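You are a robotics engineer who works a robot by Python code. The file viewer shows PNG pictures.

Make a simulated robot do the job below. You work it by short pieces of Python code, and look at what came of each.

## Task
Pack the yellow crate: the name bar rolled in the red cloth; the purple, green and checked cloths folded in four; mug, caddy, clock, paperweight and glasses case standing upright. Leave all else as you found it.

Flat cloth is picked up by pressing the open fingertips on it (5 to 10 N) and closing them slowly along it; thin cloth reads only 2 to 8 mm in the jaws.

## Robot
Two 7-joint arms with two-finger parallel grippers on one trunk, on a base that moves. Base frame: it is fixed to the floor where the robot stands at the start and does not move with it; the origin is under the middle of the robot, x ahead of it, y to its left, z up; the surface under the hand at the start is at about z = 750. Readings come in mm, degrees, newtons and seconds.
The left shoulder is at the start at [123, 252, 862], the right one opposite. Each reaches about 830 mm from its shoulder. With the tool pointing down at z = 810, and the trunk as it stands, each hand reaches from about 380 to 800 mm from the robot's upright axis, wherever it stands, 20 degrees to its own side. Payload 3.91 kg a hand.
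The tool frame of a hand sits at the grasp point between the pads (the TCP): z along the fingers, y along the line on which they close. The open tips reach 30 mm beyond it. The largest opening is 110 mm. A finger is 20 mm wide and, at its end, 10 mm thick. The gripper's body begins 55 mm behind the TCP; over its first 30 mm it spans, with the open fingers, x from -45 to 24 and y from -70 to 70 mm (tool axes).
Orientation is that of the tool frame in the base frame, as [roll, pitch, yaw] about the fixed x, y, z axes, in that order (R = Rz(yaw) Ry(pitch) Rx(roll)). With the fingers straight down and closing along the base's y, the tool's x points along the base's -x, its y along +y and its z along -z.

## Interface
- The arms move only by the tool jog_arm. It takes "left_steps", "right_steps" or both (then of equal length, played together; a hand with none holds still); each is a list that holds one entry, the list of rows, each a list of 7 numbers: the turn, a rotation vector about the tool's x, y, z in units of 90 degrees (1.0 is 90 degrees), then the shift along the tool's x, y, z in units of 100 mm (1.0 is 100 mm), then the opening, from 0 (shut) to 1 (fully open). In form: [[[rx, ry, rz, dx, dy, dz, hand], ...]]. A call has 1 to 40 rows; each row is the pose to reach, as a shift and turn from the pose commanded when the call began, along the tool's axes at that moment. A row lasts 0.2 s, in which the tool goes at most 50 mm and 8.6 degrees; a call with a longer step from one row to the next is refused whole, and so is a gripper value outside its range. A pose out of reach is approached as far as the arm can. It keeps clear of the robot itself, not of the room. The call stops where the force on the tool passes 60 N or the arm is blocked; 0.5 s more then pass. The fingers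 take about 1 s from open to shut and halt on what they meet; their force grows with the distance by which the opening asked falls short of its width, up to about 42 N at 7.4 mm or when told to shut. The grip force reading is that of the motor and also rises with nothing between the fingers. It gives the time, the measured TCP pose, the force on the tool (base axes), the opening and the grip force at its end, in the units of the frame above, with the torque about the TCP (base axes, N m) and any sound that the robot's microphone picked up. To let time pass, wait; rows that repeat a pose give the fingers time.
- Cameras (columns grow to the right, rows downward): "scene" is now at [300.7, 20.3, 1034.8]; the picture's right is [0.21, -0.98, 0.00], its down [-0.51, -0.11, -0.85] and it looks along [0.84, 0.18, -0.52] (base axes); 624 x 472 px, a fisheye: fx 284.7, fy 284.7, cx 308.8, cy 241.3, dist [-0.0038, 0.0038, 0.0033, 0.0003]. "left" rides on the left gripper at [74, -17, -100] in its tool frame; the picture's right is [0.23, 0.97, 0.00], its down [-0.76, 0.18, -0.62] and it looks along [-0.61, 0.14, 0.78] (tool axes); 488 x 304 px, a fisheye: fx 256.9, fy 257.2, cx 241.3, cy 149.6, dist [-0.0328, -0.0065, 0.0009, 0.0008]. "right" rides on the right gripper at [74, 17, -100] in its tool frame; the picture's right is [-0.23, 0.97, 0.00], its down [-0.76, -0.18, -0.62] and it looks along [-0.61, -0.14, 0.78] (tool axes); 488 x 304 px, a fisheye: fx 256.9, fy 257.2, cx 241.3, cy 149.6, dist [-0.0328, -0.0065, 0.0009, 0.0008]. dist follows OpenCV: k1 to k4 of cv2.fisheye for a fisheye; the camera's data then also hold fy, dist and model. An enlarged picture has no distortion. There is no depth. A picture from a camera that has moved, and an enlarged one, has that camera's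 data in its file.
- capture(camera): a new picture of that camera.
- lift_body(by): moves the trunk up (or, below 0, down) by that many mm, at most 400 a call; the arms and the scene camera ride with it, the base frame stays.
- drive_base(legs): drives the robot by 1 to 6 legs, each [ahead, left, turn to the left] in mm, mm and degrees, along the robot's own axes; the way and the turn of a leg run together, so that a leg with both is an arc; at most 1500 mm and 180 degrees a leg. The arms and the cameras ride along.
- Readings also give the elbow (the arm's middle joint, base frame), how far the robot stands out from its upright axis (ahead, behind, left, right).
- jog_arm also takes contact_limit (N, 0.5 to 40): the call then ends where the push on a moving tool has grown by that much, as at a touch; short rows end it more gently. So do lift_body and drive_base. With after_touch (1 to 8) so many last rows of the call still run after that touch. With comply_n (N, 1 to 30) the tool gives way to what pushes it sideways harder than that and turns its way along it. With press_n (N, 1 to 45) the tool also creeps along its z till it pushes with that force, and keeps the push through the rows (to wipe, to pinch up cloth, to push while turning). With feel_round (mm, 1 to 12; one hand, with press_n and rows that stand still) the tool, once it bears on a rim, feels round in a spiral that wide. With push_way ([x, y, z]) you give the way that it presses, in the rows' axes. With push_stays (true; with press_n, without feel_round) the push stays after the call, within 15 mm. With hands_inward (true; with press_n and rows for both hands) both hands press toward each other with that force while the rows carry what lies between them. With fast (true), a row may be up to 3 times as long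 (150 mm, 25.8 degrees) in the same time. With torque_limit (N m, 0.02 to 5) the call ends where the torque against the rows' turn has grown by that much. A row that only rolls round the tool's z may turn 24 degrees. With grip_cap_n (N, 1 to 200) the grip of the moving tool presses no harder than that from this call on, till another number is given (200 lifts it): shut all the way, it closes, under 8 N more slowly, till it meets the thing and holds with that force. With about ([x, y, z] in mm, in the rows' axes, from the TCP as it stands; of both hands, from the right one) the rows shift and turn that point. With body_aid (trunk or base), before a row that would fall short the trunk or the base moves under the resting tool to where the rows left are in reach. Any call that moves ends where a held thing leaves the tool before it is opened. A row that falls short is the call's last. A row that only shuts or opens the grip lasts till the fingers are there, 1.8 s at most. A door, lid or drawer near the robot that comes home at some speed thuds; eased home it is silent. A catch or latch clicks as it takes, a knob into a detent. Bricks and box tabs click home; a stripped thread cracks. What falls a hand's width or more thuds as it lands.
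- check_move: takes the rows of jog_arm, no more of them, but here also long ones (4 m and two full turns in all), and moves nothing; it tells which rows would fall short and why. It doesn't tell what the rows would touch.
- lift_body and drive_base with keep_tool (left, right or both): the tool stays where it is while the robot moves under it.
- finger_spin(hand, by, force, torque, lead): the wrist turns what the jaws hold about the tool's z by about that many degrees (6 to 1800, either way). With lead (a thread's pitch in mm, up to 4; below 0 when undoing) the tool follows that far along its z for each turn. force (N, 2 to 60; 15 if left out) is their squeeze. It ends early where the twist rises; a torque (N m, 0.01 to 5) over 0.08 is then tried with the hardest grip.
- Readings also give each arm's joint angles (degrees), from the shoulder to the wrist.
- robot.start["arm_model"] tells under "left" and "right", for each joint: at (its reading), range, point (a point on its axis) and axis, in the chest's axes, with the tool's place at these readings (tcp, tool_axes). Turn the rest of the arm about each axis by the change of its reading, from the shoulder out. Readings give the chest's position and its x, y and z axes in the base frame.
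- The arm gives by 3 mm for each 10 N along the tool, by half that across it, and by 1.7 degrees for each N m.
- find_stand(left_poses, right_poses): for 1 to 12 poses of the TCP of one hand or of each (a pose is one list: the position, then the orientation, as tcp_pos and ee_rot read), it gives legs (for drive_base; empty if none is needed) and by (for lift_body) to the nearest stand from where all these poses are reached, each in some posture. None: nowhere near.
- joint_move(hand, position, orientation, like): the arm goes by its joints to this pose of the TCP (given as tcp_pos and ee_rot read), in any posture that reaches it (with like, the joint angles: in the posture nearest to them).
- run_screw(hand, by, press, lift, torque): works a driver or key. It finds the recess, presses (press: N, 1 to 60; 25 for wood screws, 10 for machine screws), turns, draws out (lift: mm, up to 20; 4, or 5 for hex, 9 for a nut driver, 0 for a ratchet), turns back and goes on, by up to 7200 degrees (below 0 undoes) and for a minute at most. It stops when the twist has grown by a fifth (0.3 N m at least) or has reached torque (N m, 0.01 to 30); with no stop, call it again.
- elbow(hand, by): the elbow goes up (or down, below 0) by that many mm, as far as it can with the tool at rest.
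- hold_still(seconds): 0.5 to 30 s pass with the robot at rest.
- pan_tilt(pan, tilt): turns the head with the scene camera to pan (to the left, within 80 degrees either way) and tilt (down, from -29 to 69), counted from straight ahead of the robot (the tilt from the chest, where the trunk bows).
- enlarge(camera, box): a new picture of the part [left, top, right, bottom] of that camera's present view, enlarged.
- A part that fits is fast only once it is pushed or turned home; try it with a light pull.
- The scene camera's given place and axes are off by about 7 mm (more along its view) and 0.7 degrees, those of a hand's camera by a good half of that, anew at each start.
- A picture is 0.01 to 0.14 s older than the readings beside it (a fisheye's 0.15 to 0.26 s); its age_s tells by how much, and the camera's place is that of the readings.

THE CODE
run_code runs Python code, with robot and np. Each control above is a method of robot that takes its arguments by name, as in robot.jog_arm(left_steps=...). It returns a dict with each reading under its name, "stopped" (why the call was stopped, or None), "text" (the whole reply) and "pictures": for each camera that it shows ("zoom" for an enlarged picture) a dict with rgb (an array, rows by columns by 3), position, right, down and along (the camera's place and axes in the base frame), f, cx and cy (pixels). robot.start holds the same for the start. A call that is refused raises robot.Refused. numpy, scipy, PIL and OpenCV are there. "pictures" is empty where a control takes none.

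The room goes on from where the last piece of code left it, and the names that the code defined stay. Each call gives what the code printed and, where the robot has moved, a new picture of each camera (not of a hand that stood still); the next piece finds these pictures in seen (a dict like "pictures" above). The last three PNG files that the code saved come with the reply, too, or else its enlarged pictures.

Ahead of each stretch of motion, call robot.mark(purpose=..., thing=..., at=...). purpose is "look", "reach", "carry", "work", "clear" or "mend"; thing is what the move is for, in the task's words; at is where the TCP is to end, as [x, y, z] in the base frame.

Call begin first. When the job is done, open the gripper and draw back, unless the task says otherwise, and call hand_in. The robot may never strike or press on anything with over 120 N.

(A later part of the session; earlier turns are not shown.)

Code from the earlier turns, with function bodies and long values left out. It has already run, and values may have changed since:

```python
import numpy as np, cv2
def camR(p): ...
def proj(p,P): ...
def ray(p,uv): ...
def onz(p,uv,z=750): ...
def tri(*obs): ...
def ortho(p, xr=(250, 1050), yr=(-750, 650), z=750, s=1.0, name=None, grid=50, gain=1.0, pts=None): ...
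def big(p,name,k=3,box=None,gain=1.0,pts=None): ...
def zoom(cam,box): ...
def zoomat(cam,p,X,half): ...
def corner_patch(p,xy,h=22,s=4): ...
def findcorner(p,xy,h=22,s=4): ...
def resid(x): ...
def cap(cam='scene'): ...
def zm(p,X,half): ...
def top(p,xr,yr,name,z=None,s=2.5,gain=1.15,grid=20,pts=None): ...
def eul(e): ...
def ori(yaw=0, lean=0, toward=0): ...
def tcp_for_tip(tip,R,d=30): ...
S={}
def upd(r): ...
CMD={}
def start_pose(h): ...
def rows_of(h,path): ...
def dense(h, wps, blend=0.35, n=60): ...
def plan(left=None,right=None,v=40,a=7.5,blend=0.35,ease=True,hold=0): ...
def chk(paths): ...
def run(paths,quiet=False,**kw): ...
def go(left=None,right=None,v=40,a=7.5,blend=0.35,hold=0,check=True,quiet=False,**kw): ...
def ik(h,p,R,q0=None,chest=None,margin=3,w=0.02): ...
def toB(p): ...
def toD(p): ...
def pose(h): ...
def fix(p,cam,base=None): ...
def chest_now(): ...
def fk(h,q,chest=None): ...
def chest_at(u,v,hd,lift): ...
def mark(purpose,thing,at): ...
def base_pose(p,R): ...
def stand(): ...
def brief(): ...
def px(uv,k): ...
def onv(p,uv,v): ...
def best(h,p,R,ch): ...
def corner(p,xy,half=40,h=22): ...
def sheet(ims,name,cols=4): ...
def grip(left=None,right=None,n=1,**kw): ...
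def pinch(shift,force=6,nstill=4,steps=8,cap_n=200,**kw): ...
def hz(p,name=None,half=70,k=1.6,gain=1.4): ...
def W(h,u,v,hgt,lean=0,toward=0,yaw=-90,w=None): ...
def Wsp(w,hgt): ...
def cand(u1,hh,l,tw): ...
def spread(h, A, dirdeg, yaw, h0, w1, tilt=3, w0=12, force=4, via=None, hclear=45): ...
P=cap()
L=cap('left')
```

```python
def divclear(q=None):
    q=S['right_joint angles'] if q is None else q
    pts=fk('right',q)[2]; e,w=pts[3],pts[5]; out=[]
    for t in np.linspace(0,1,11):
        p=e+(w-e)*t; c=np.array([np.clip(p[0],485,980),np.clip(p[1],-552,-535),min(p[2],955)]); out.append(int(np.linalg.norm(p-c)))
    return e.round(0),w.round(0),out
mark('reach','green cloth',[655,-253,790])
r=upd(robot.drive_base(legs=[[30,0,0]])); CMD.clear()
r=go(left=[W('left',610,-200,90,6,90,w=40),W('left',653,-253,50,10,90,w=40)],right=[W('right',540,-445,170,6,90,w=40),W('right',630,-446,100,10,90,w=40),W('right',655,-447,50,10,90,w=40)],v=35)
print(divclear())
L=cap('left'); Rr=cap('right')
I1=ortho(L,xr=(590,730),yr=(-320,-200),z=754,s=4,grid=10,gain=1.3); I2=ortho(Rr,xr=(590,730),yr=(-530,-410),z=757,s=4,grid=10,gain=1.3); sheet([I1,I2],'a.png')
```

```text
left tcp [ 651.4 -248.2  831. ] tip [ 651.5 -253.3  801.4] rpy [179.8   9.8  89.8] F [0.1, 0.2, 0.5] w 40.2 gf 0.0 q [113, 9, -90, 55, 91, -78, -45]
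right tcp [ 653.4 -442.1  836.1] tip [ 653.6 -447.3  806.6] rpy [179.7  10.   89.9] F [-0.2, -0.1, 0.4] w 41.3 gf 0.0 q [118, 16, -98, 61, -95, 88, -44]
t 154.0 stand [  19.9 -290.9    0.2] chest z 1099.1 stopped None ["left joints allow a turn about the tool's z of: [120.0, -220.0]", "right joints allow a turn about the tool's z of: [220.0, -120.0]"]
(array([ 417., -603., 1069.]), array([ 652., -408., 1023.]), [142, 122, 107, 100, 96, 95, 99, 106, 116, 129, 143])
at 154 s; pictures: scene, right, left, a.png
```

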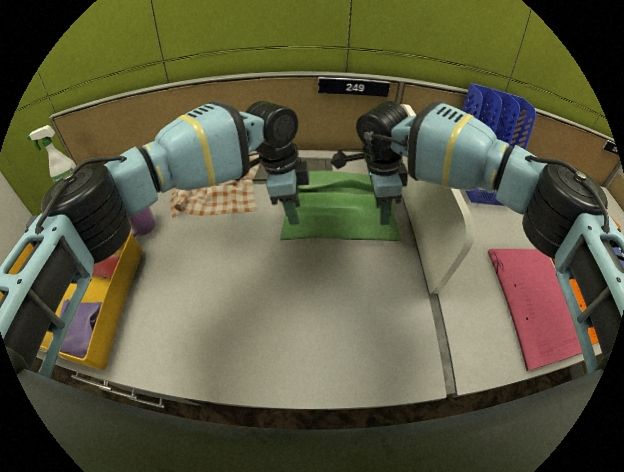

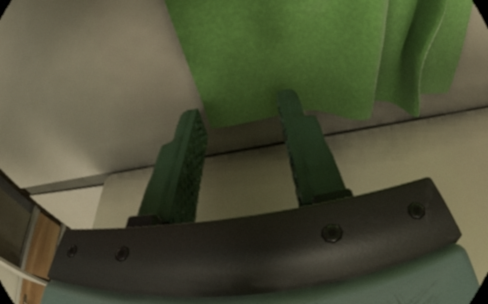

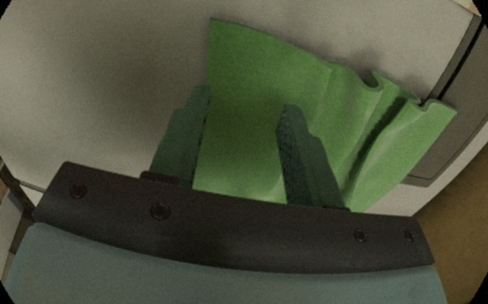

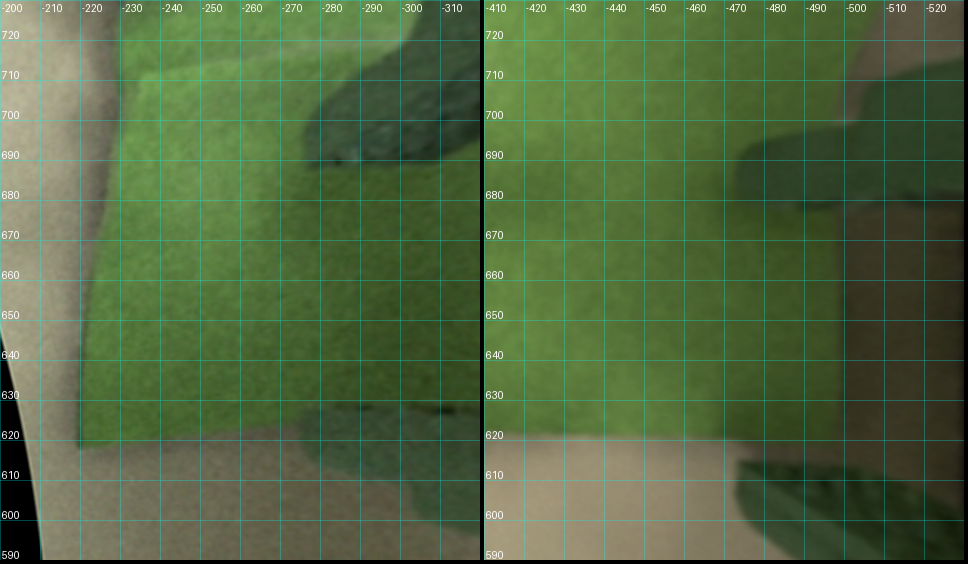

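```python
r=go(left=[W('left',653,-259,8,10,90,w=40)],right=[W('right',652,-448,8,12,90,w=40)],v=20,quiet=True)
dc=divclear(); print(dc)
assert min(dc[2][3:9])>66
mark('work','green cloth',[665,-255,785])
r=pinch({'left':[13,0,0],'right':[13,0,0]},force=7,steps=9)
print(divclear())
L=cap('left'); Rr=cap('right')
sheet([hz(L,half=100),hz(Rr,half=100)],'a.png')
```

```text
(array([ 417., -592., 1048.]), array([ 651., -403.,  979.]), [121, 98, 81, 72, 67, 69, 76, 87, 101, 117, 134])
left tcp [ 664.8 -255.9  785.5] tip [ 665.  -261.   755.9] rpy [179.7   9.8  89.8] F [-1.3, 0.6, 7.7] w 4.3 gf 42.1 q [109, 3, -91, 43, 91, -74, -51]
right tcp [ 663.5 -442.9  790. ] tip [ 663.6 -449.2  760.7] rpy [179.8  12.1  89.9] F [-1.3, -0.4, 6.1] w 3.9 gf 41.7 q [114, 12, -100, 52, -98, 85, -47]
t 158.4 stand [  19.9 -291.     0.2] chest z 1099.6 stopped None ["left joints allow a turn about the tool's z of: [120.0, -220.0]", "right joints allow a turn about the tool's z of: [220.0, -120.0]"]
(array([ 418., -577., 1044.]), array([ 663., -403.,  976.]), [114, 93, 77, 69, 67, 71, 78, 89, 103, 118, 133])
at 158 s; pictures: scene, right, left, a.png
```

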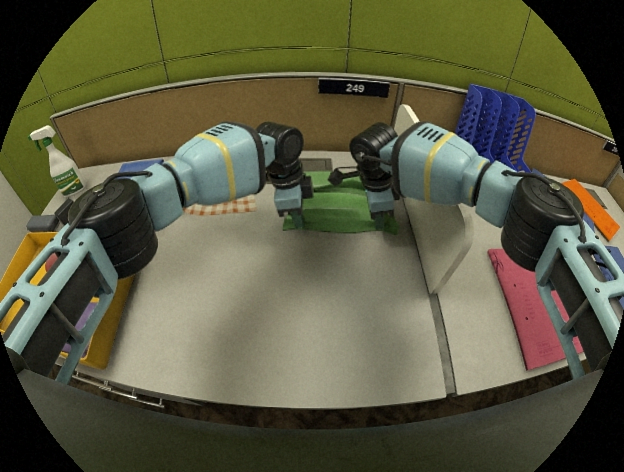

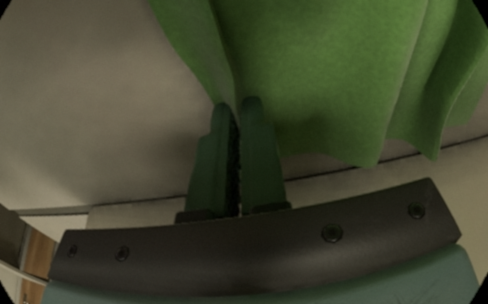

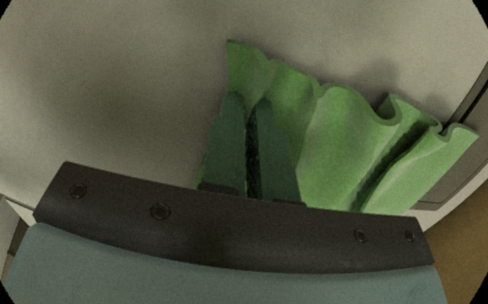

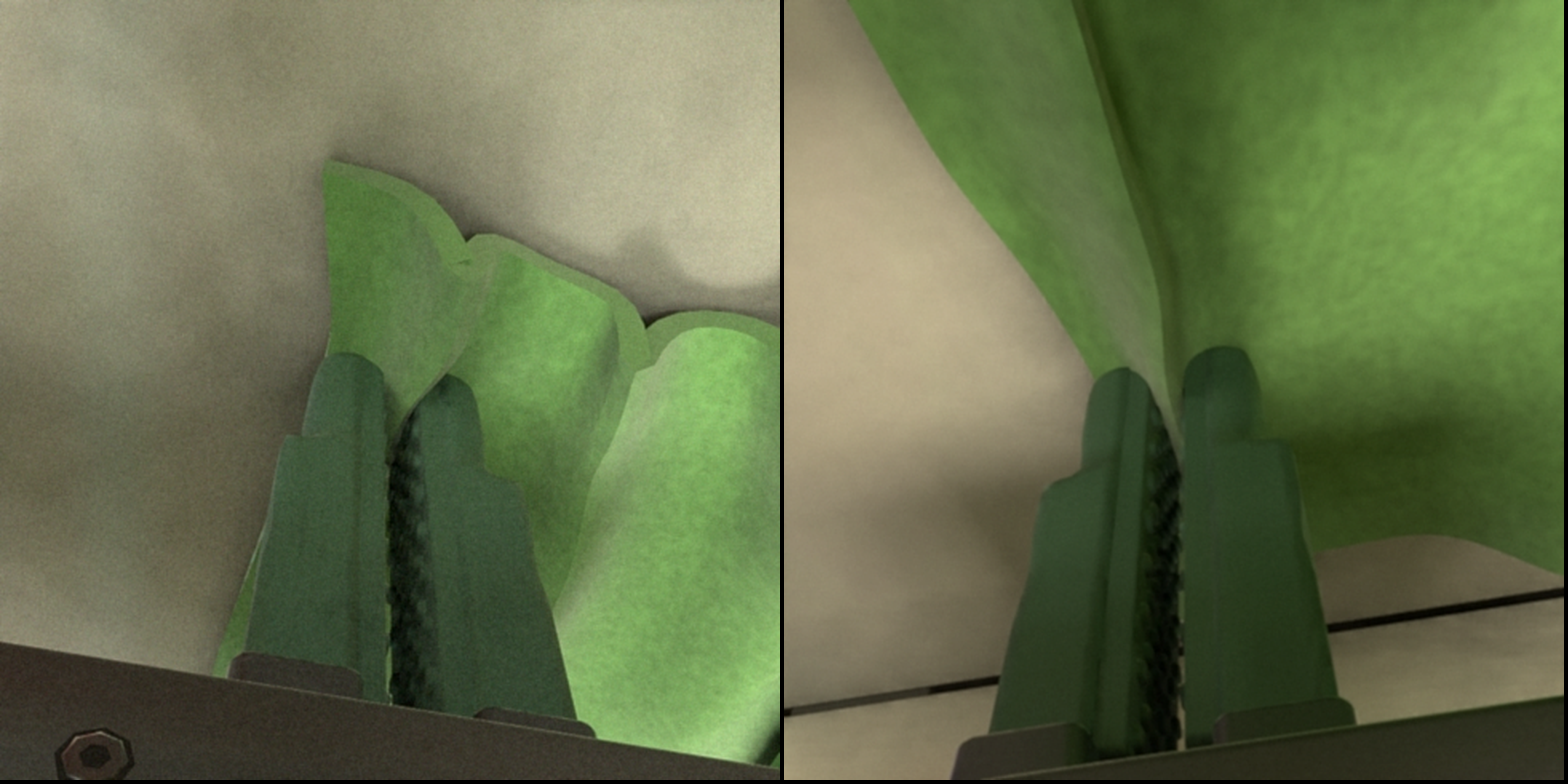

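```python
mark('work','green cloth',[520,-170,1090])
def two(pts,vl,vr,yaw=-90):
    # pts: (u, dv, h, lean, toward)
    return dict(left=[W('left',u,vl+dv,h_,l,tw,yaw=yaw) for u,dv,h_,l,tw in pts],right=[W('right',u-1,vr+dv,h_,l,tw,yaw=yaw) for u,dv,h_,l,tw in pts])
pts=[(668,2,50,10,90),(665,12,130,8,100),(640,35,220,8,140),(590,65,290,12,175),(540,85,320,14,180)]
print(chk(plan(**two(pts,-261,-450),v=30)))
r=go(**two(pts,-261,-450),v=30)
L=cap('left'); Rr=cap('right'); P=cap()
big(zm(P,[560,-270,880],120),'a.png',k=2,gain=1.3); big(L,'b.png',k=2.5,gain=1.3)
```

```text
every row is in reach
left tcp [ 533.7 -175.2 1097.4] tip [ 540.8 -175.3 1068.3] rpy [166.3   0.3  90.3] F [-0.8, -3.9, 0.3] w 4.3 gf 41.8 q [140, 29, -82, 98, 97, -100, -20]
right tcp [ 532.4 -365.6 1101.7] tip [ 539.5 -365.5 1072.6] rpy [166.3  -0.1  90. ] F [0.2, 4.0, -0.5] w 3.5 gf 41.8 q [141, 24, -82, 95, -83, 100, -17]
t 161.9 stand [  19.9 -291.     0.2] chest z 1099.3 stopped None ["left joints allow a turn about the tool's z of: [150.0, -190.0]", "right joints allow a turn about the tool's z of: [190.0, -150.0]"]
at 162 s; pictures: scene, right, left, a.png, b.png
```

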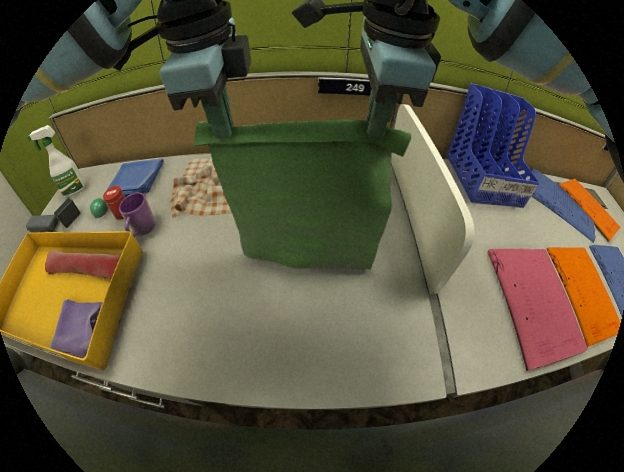

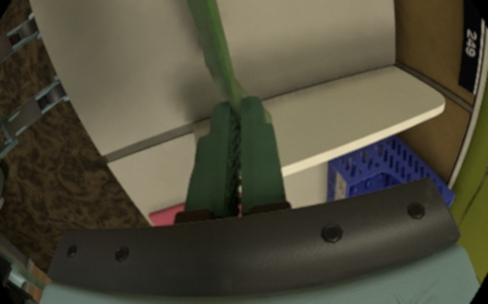

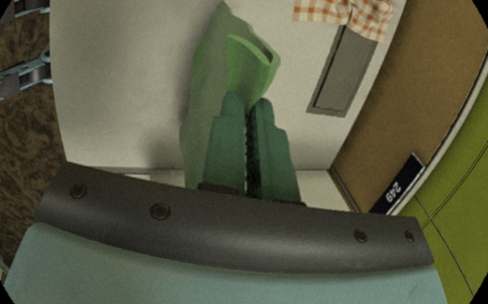

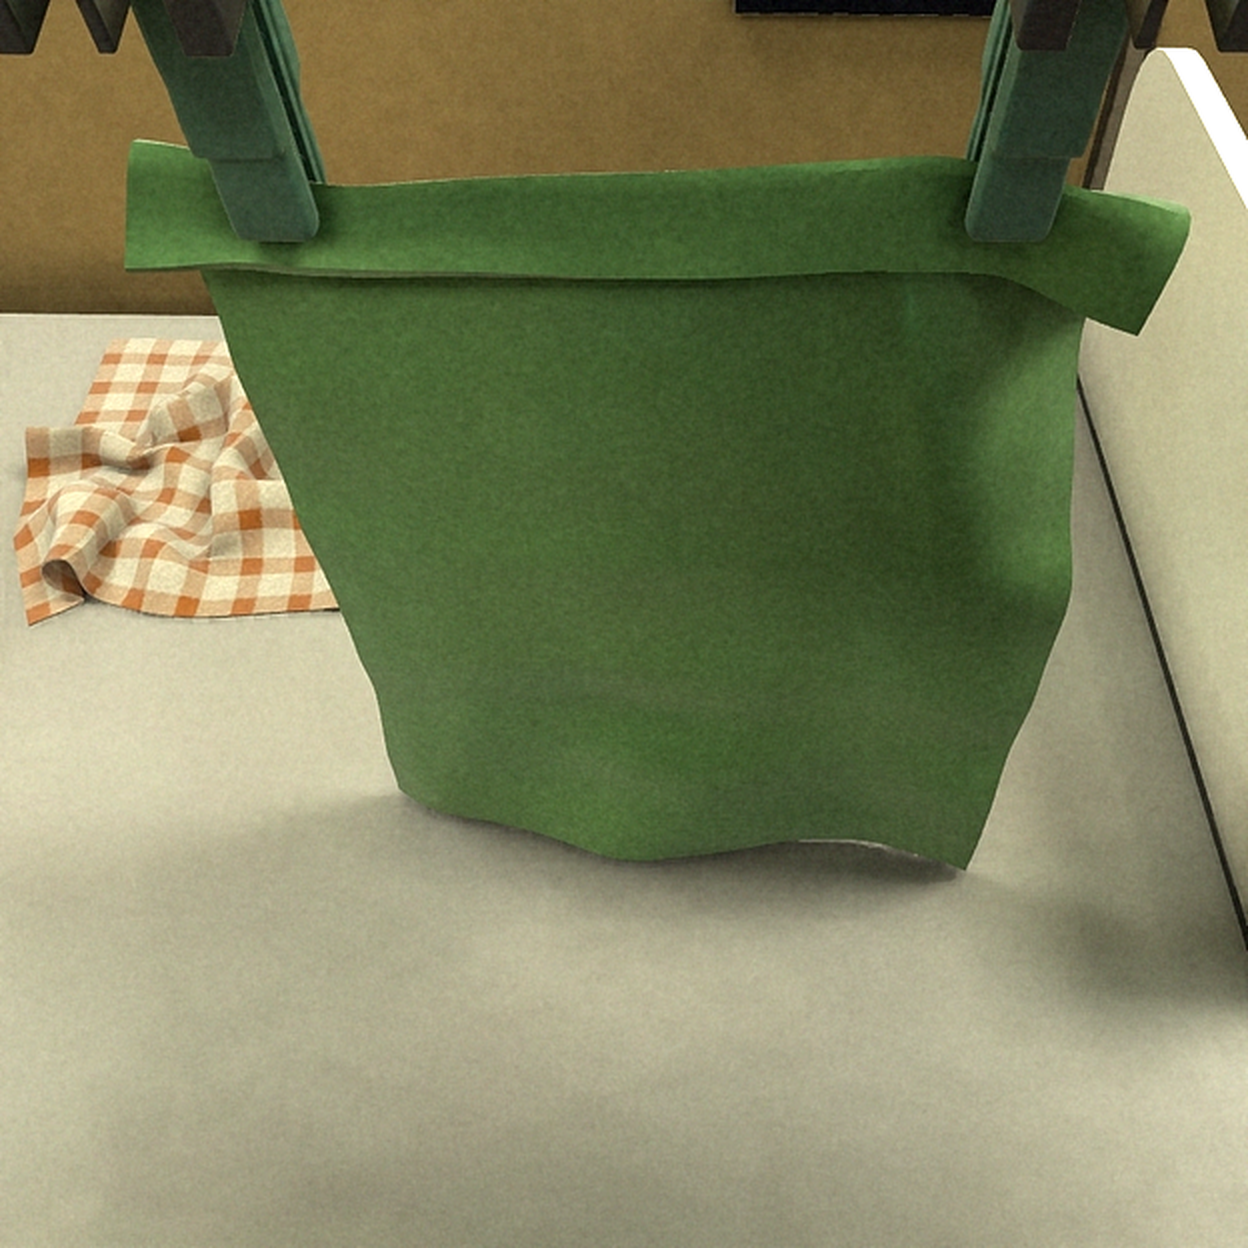

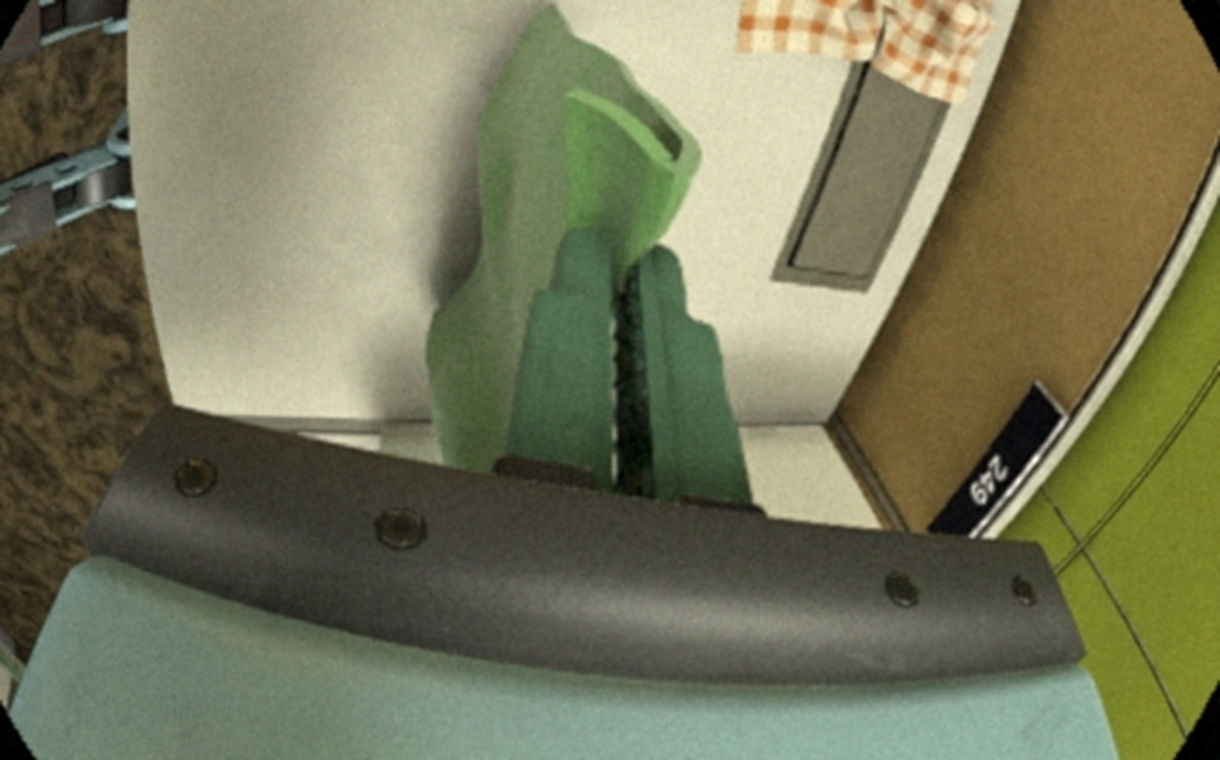

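```python
zs=zm(P,[560,-270,880],120)
print(tri((zs,px((400,790),2)),(L,px((553,5),2.5))))
print([onz(zs,px(a,2),755).round(0) for a in [(400,790),(520,830),(640,860),(830,840),(966,870)]])
big(zm(P,[560,-270,760],75),'a.png',k=2,gain=1.4); big(zm(Rr,[560,-380,790],90),'b.png',k=2,gain=1.5); big(zm(L,[560,-200,790],90),'c.png',k=2,gain=1.3)
```

```text
(array([ 571.7, -151.6,  769.4]), array([2.8, 2.8]))
[array([ 584., -150.,  755.]), array([ 562., -209.,  755.]), array([ 546., -266.,  755.]), array([ 558., -354.,  755.]), array([ 542., -415.,  755.])]
at 166 s; pictures: a.png, b.png, c.png
```

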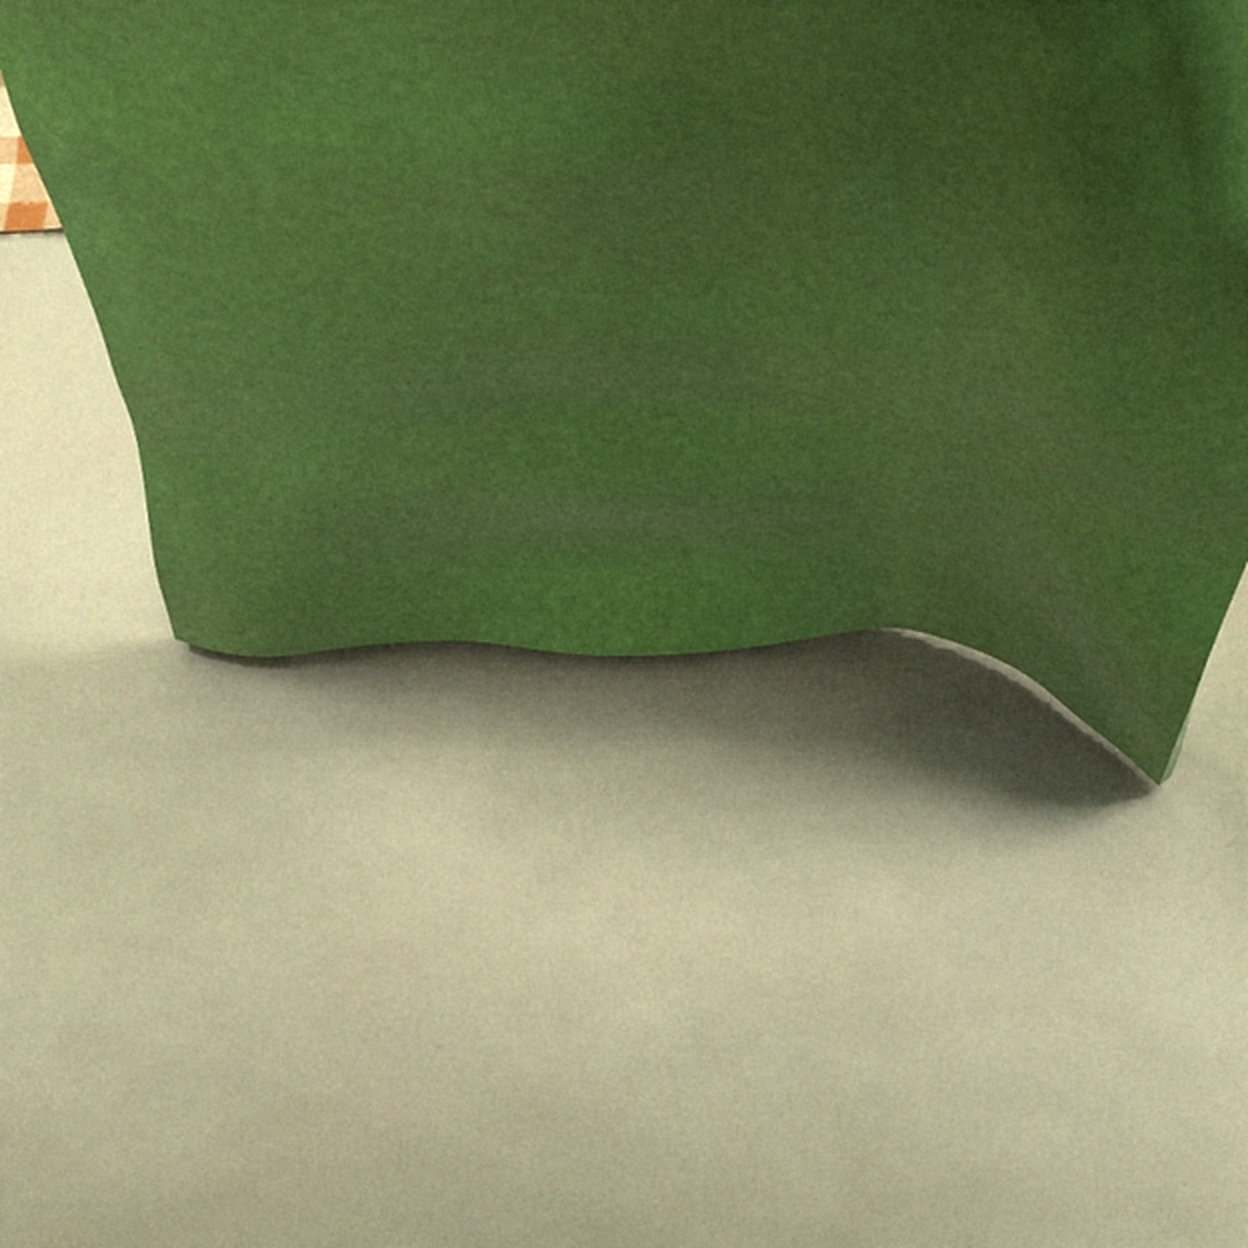

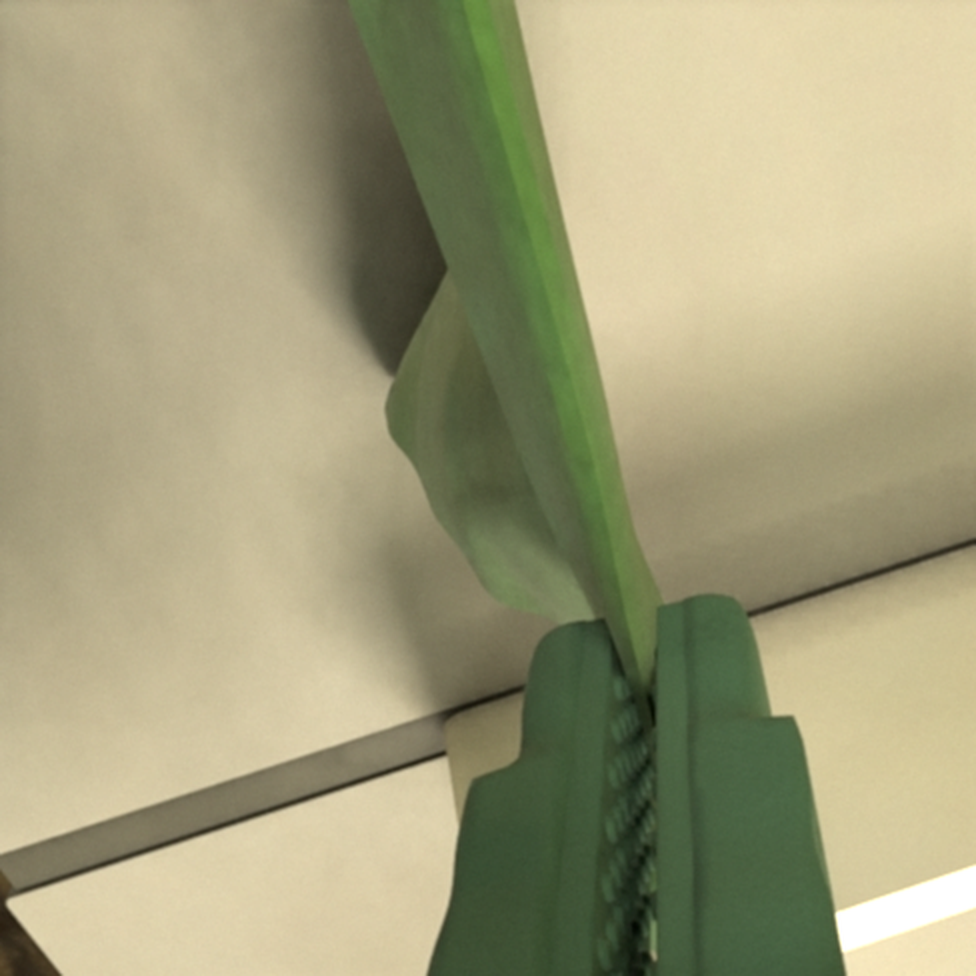

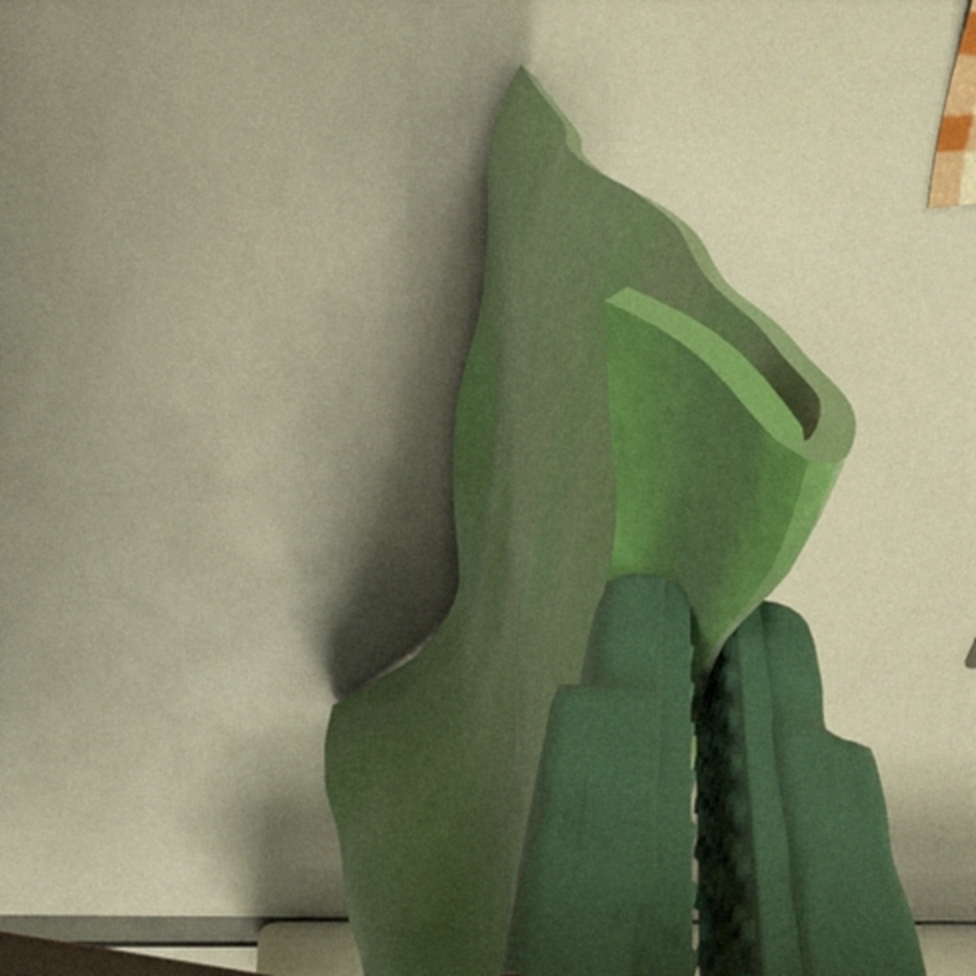

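```python
mark('work','green cloth',[465,-170,790])
pts=[(490,92,338,14,180),(420,97,340,8,180),(398,98,334,4,180),(398,98,322,4,180),(428,98,314,6,180),(460,98,298,8,180),(500,98,262,8,180),(545,98,216,6,180),(590,98,170,2,180),(612,98,147,0,180)]
Pl=plan(**two(pts,-262,-448.5),v=20,blend=0.3); print(chk(Pl))
r=go(**two(pts,-262,-448.5),v=20,blend=0.3)
L=cap('left'); Rr=cap('right'); P=cap()
top(P,(360,700),(-460,-60),'a.png',s=3); big(L,'b.png',k=2.5,gain=1.3)
```

```text
every row is in reach
left tcp [ 612.4 -162.8  924.1] tip [ 612.4 -162.9  894.1] rpy [179.9   0.2  90. ] F [0.0, -0.3, 0.4] w 3.9 gf 42.4 q [124, 23, -91, 77, 93, -91, -36]
right tcp [ 611.8 -350.9  928.7] tip [ 611.8 -350.8  898.7] rpy [180.   -0.2  89.9] F [-0.2, 0.3, 0.1] w 3.5 gf 42.1 q [126, 14, -93, 71, -84, 90, -33]
t 171.3 stand [  19.9 -290.9    0.2] chest z 1097.9 stopped None ["left joints allow a turn about the tool's z of: [130.0, -210.0]", "right joints allow a turn about the tool's z of: [210.0, -130.0]"]
at 172 s; pictures: scene, right, left, a.png, b.png
```

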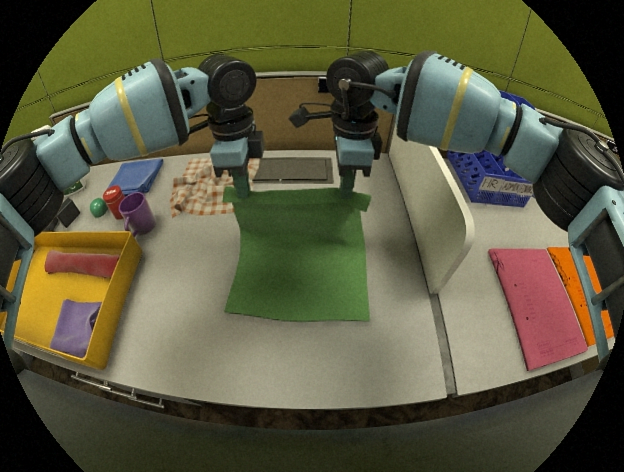

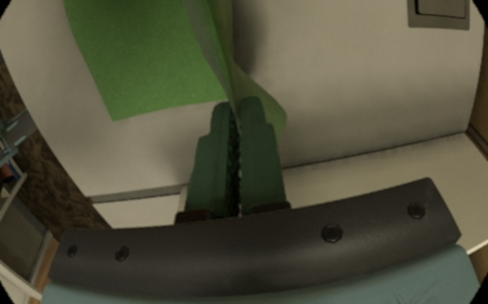

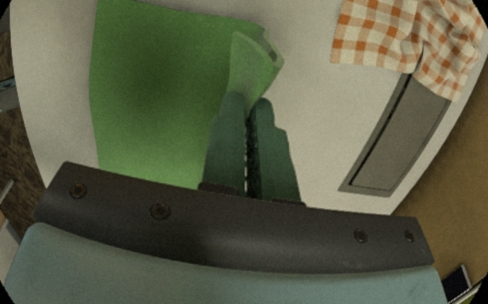

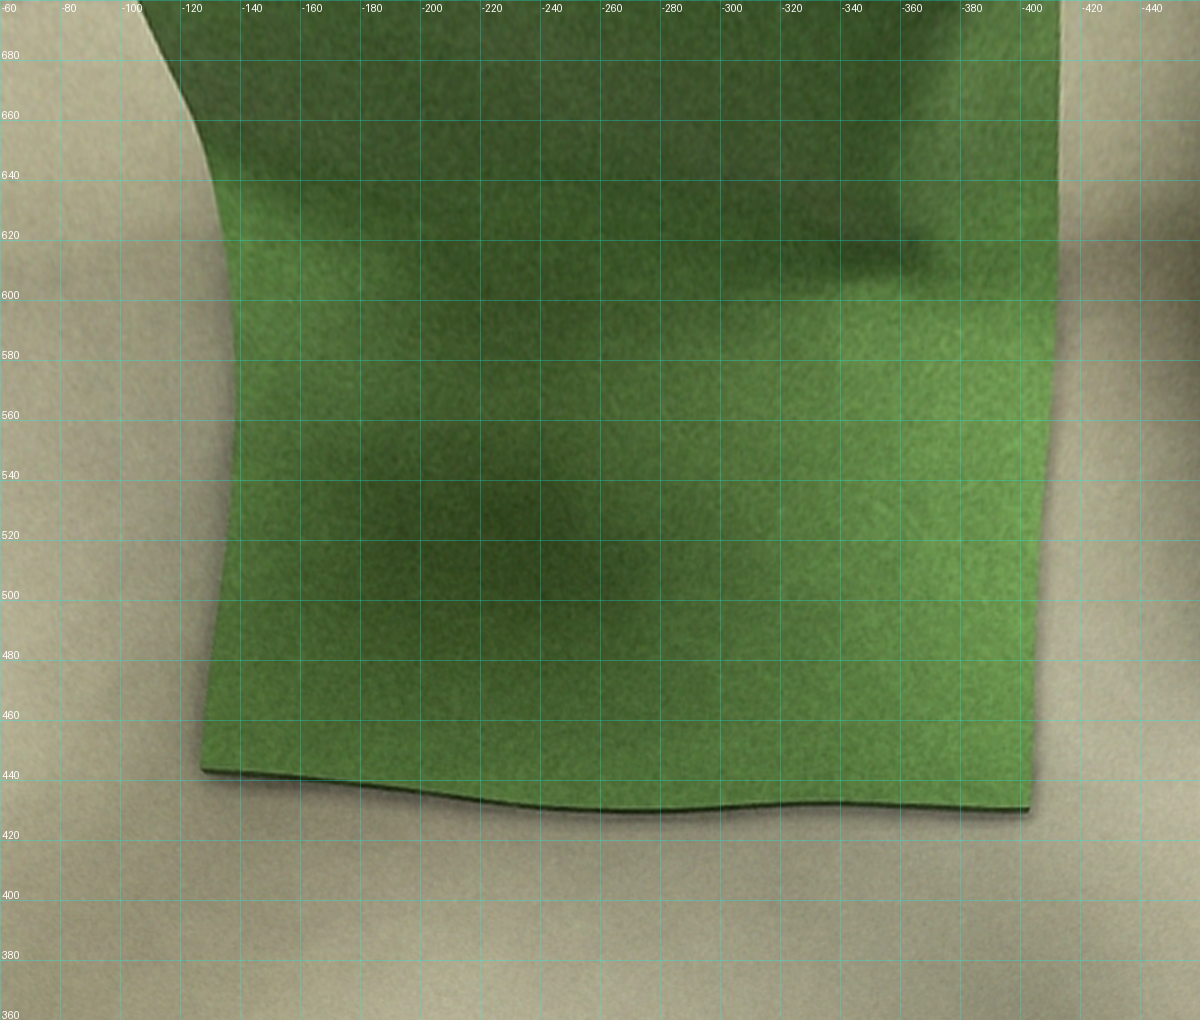

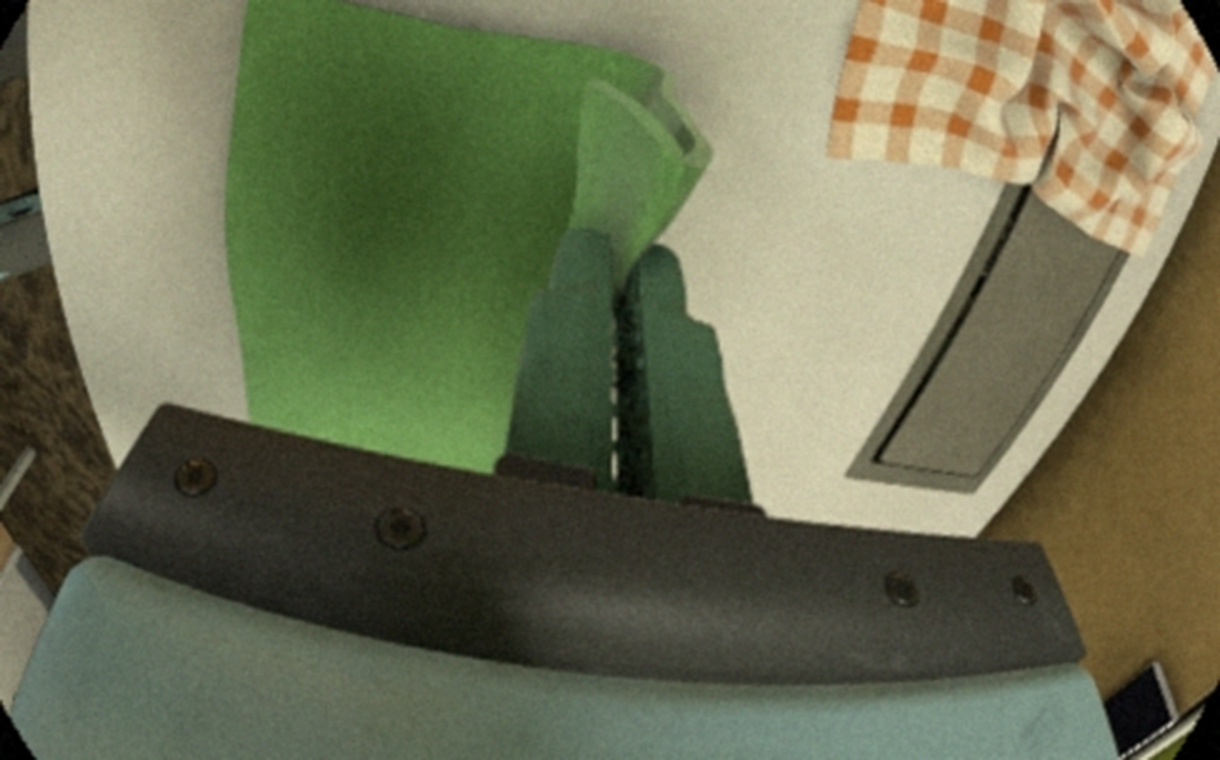

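```python
pts=[(600,98,140,0,180),(556,98,120,0,180),(512,98,80,0,180),(485,98,40,0,180),(476,98,20,0,180)]
a_=two(pts,-262,-448.5); a_['right'][-1]=W('right',472,-350.5,20)
r=go(**a_,v=20,blend=0.3)
L=cap('left'); Rr=cap('right'); P=cap()
I1=ortho(L,xr=(400,640),yr=(-240,-100),z=757,s=3.5,grid=10,gain=1.4); I2=ortho(Rr,xr=(400,640),yr=(-440,-300),z=760,s=3.5,grid=10,gain=1.4); sheet([I1,I2],'b.png')
top(P,(380,680),(-460,-60),'a.png',s=3,z=757)
```

```text
left tcp [ 475.5 -163.7  797.7] tip [ 475.4 -163.7  767.7] rpy [-179.8    0.    90.1] F [0.2, -0.1, 0.7] w 3.9 gf 42.2 q [113, 33, -99, 109, 80, -80, -13]
right tcp [ 472.1 -350.8  802.7] tip [ 472.1 -350.8  772.7] rpy [180.    0.   89.8] F [-0.1, 0.0, 2.0] w 3.5 gf 42.0 q [116, 23, -102, 105, -97, 78, -7]
t 174.5 stand [  19.9 -291.     0.2] chest z 1099.0 stopped None ["left joints allow a turn about the tool's z of: [160.0, -190.0]", "right joints allow a turn about the tool's z of: [180.0, -160.0]"]
at 175 s; pictures: scene, right, left, b.png, a.png
```

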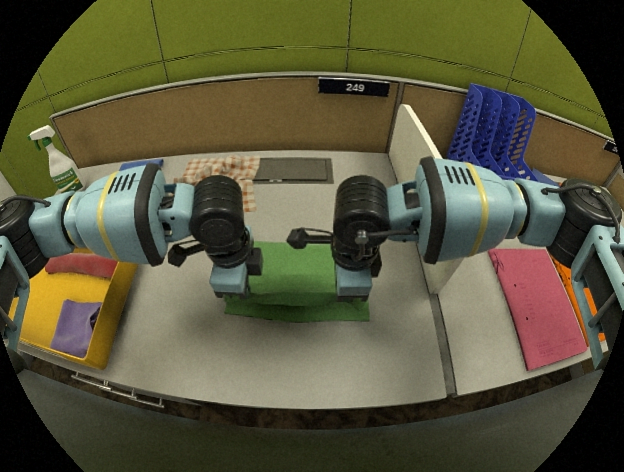

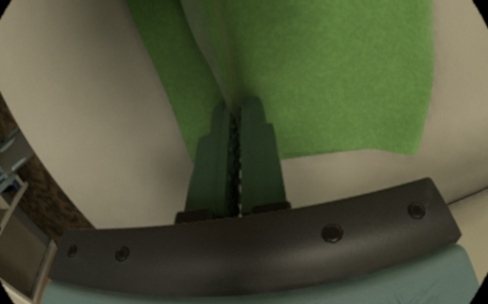

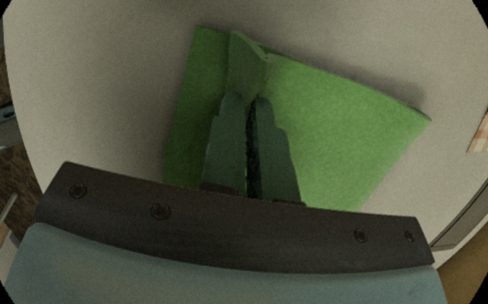

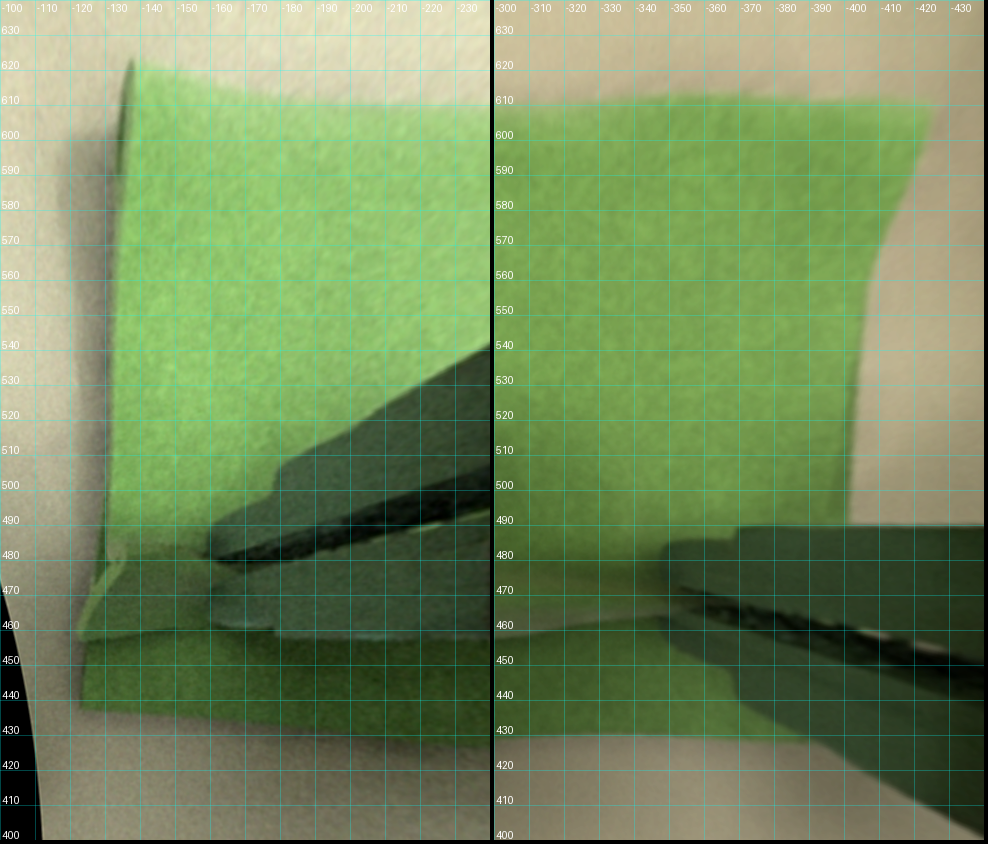

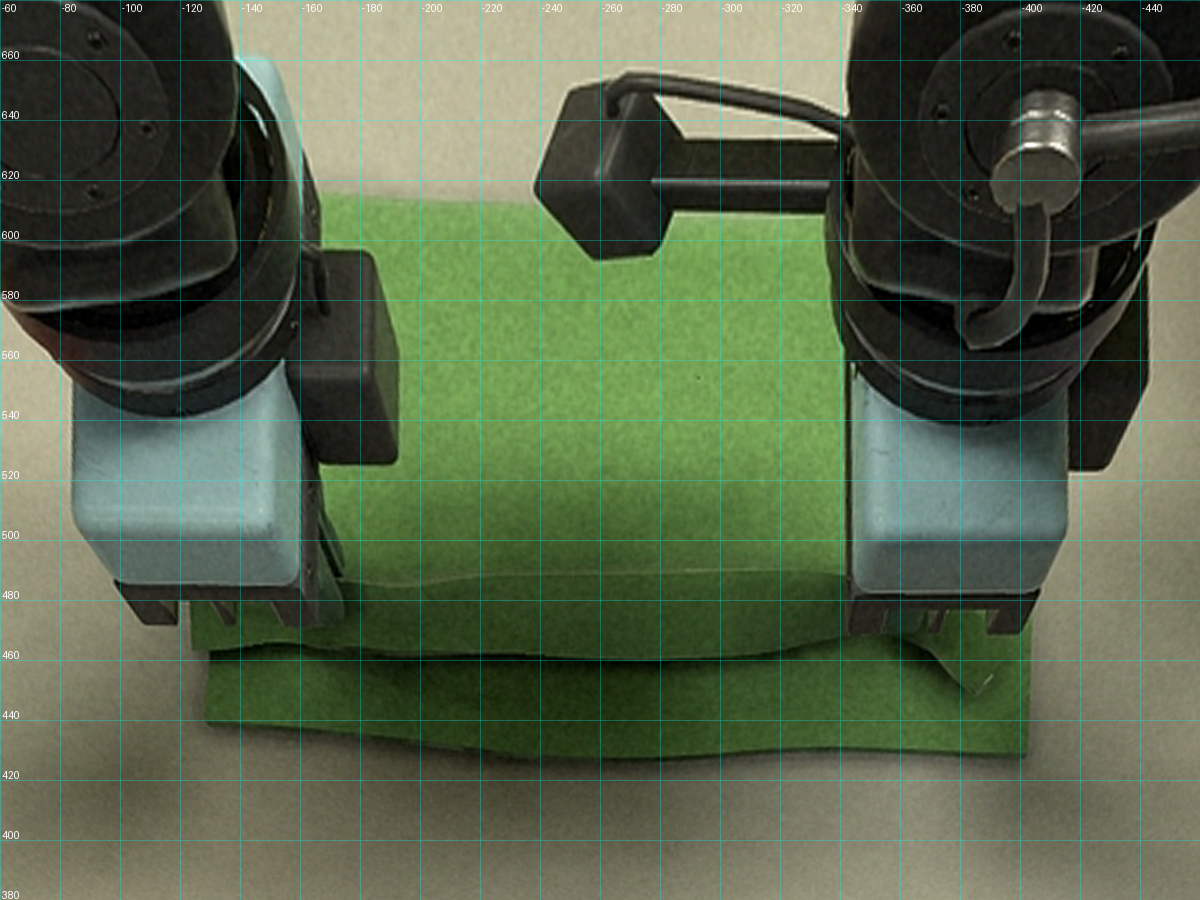

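```python
mark('clear','green cloth',[470,-150,850])
Pth={}
for h in('left','right'):
    p,R=start_pose(h); Pth[h]=[(p+[-(w-4)/2,0,0],R,w) for w in (14,24,34,44)]
r=run(Pth,quiet=True)
r=go(left=[W('left',455,-163,50,w=46),W('left',480,-145,85,yaw=-60,w=44),W('left',510,-130,90,yaw=-20,w=42)],
     right=[W('right',452,-351,50,w=46),W('right',455,-370,100,w=44),W('right',460,-410,150,w=42)],v=35)
L=cap('left'); Rr=cap('right'); P=cap()
top(P,(380,680),(-460,-60),'a.png',s=3,z=760); big(L,'b.png',k=2.5,gain=1.4)
```

```text
left tcp [ 510.2 -129.3  867.5] tip [ 510.  -129.4  837.5] rpy [-179.7   -0.3  160.2] F [0.2, 0.4, 0.4] w 44.1 gf 0.1 q [118, 38, -92, 106, 87, -87, 48]
right tcp [ 461.1 -411.3  932.3] tip [ 461.  -411.2  902.3] rpy [-179.8   -0.2   90.2] F [-0.3, 0.0, 0.1] w 43.7 gf 0.1 q [128, 36, -93, 115, -84, 88, -11]
t 178.6 stand [  19.9 -291.     0.2] chest z 1099.5 stopped None ["left joints allow a turn about the tool's z of: [220.0, -120.0]", "right joints allow a turn about the tool's z of: [180.0, -160.0]"]
at 179 s; pictures: scene, right, left, a.png, b.png
```

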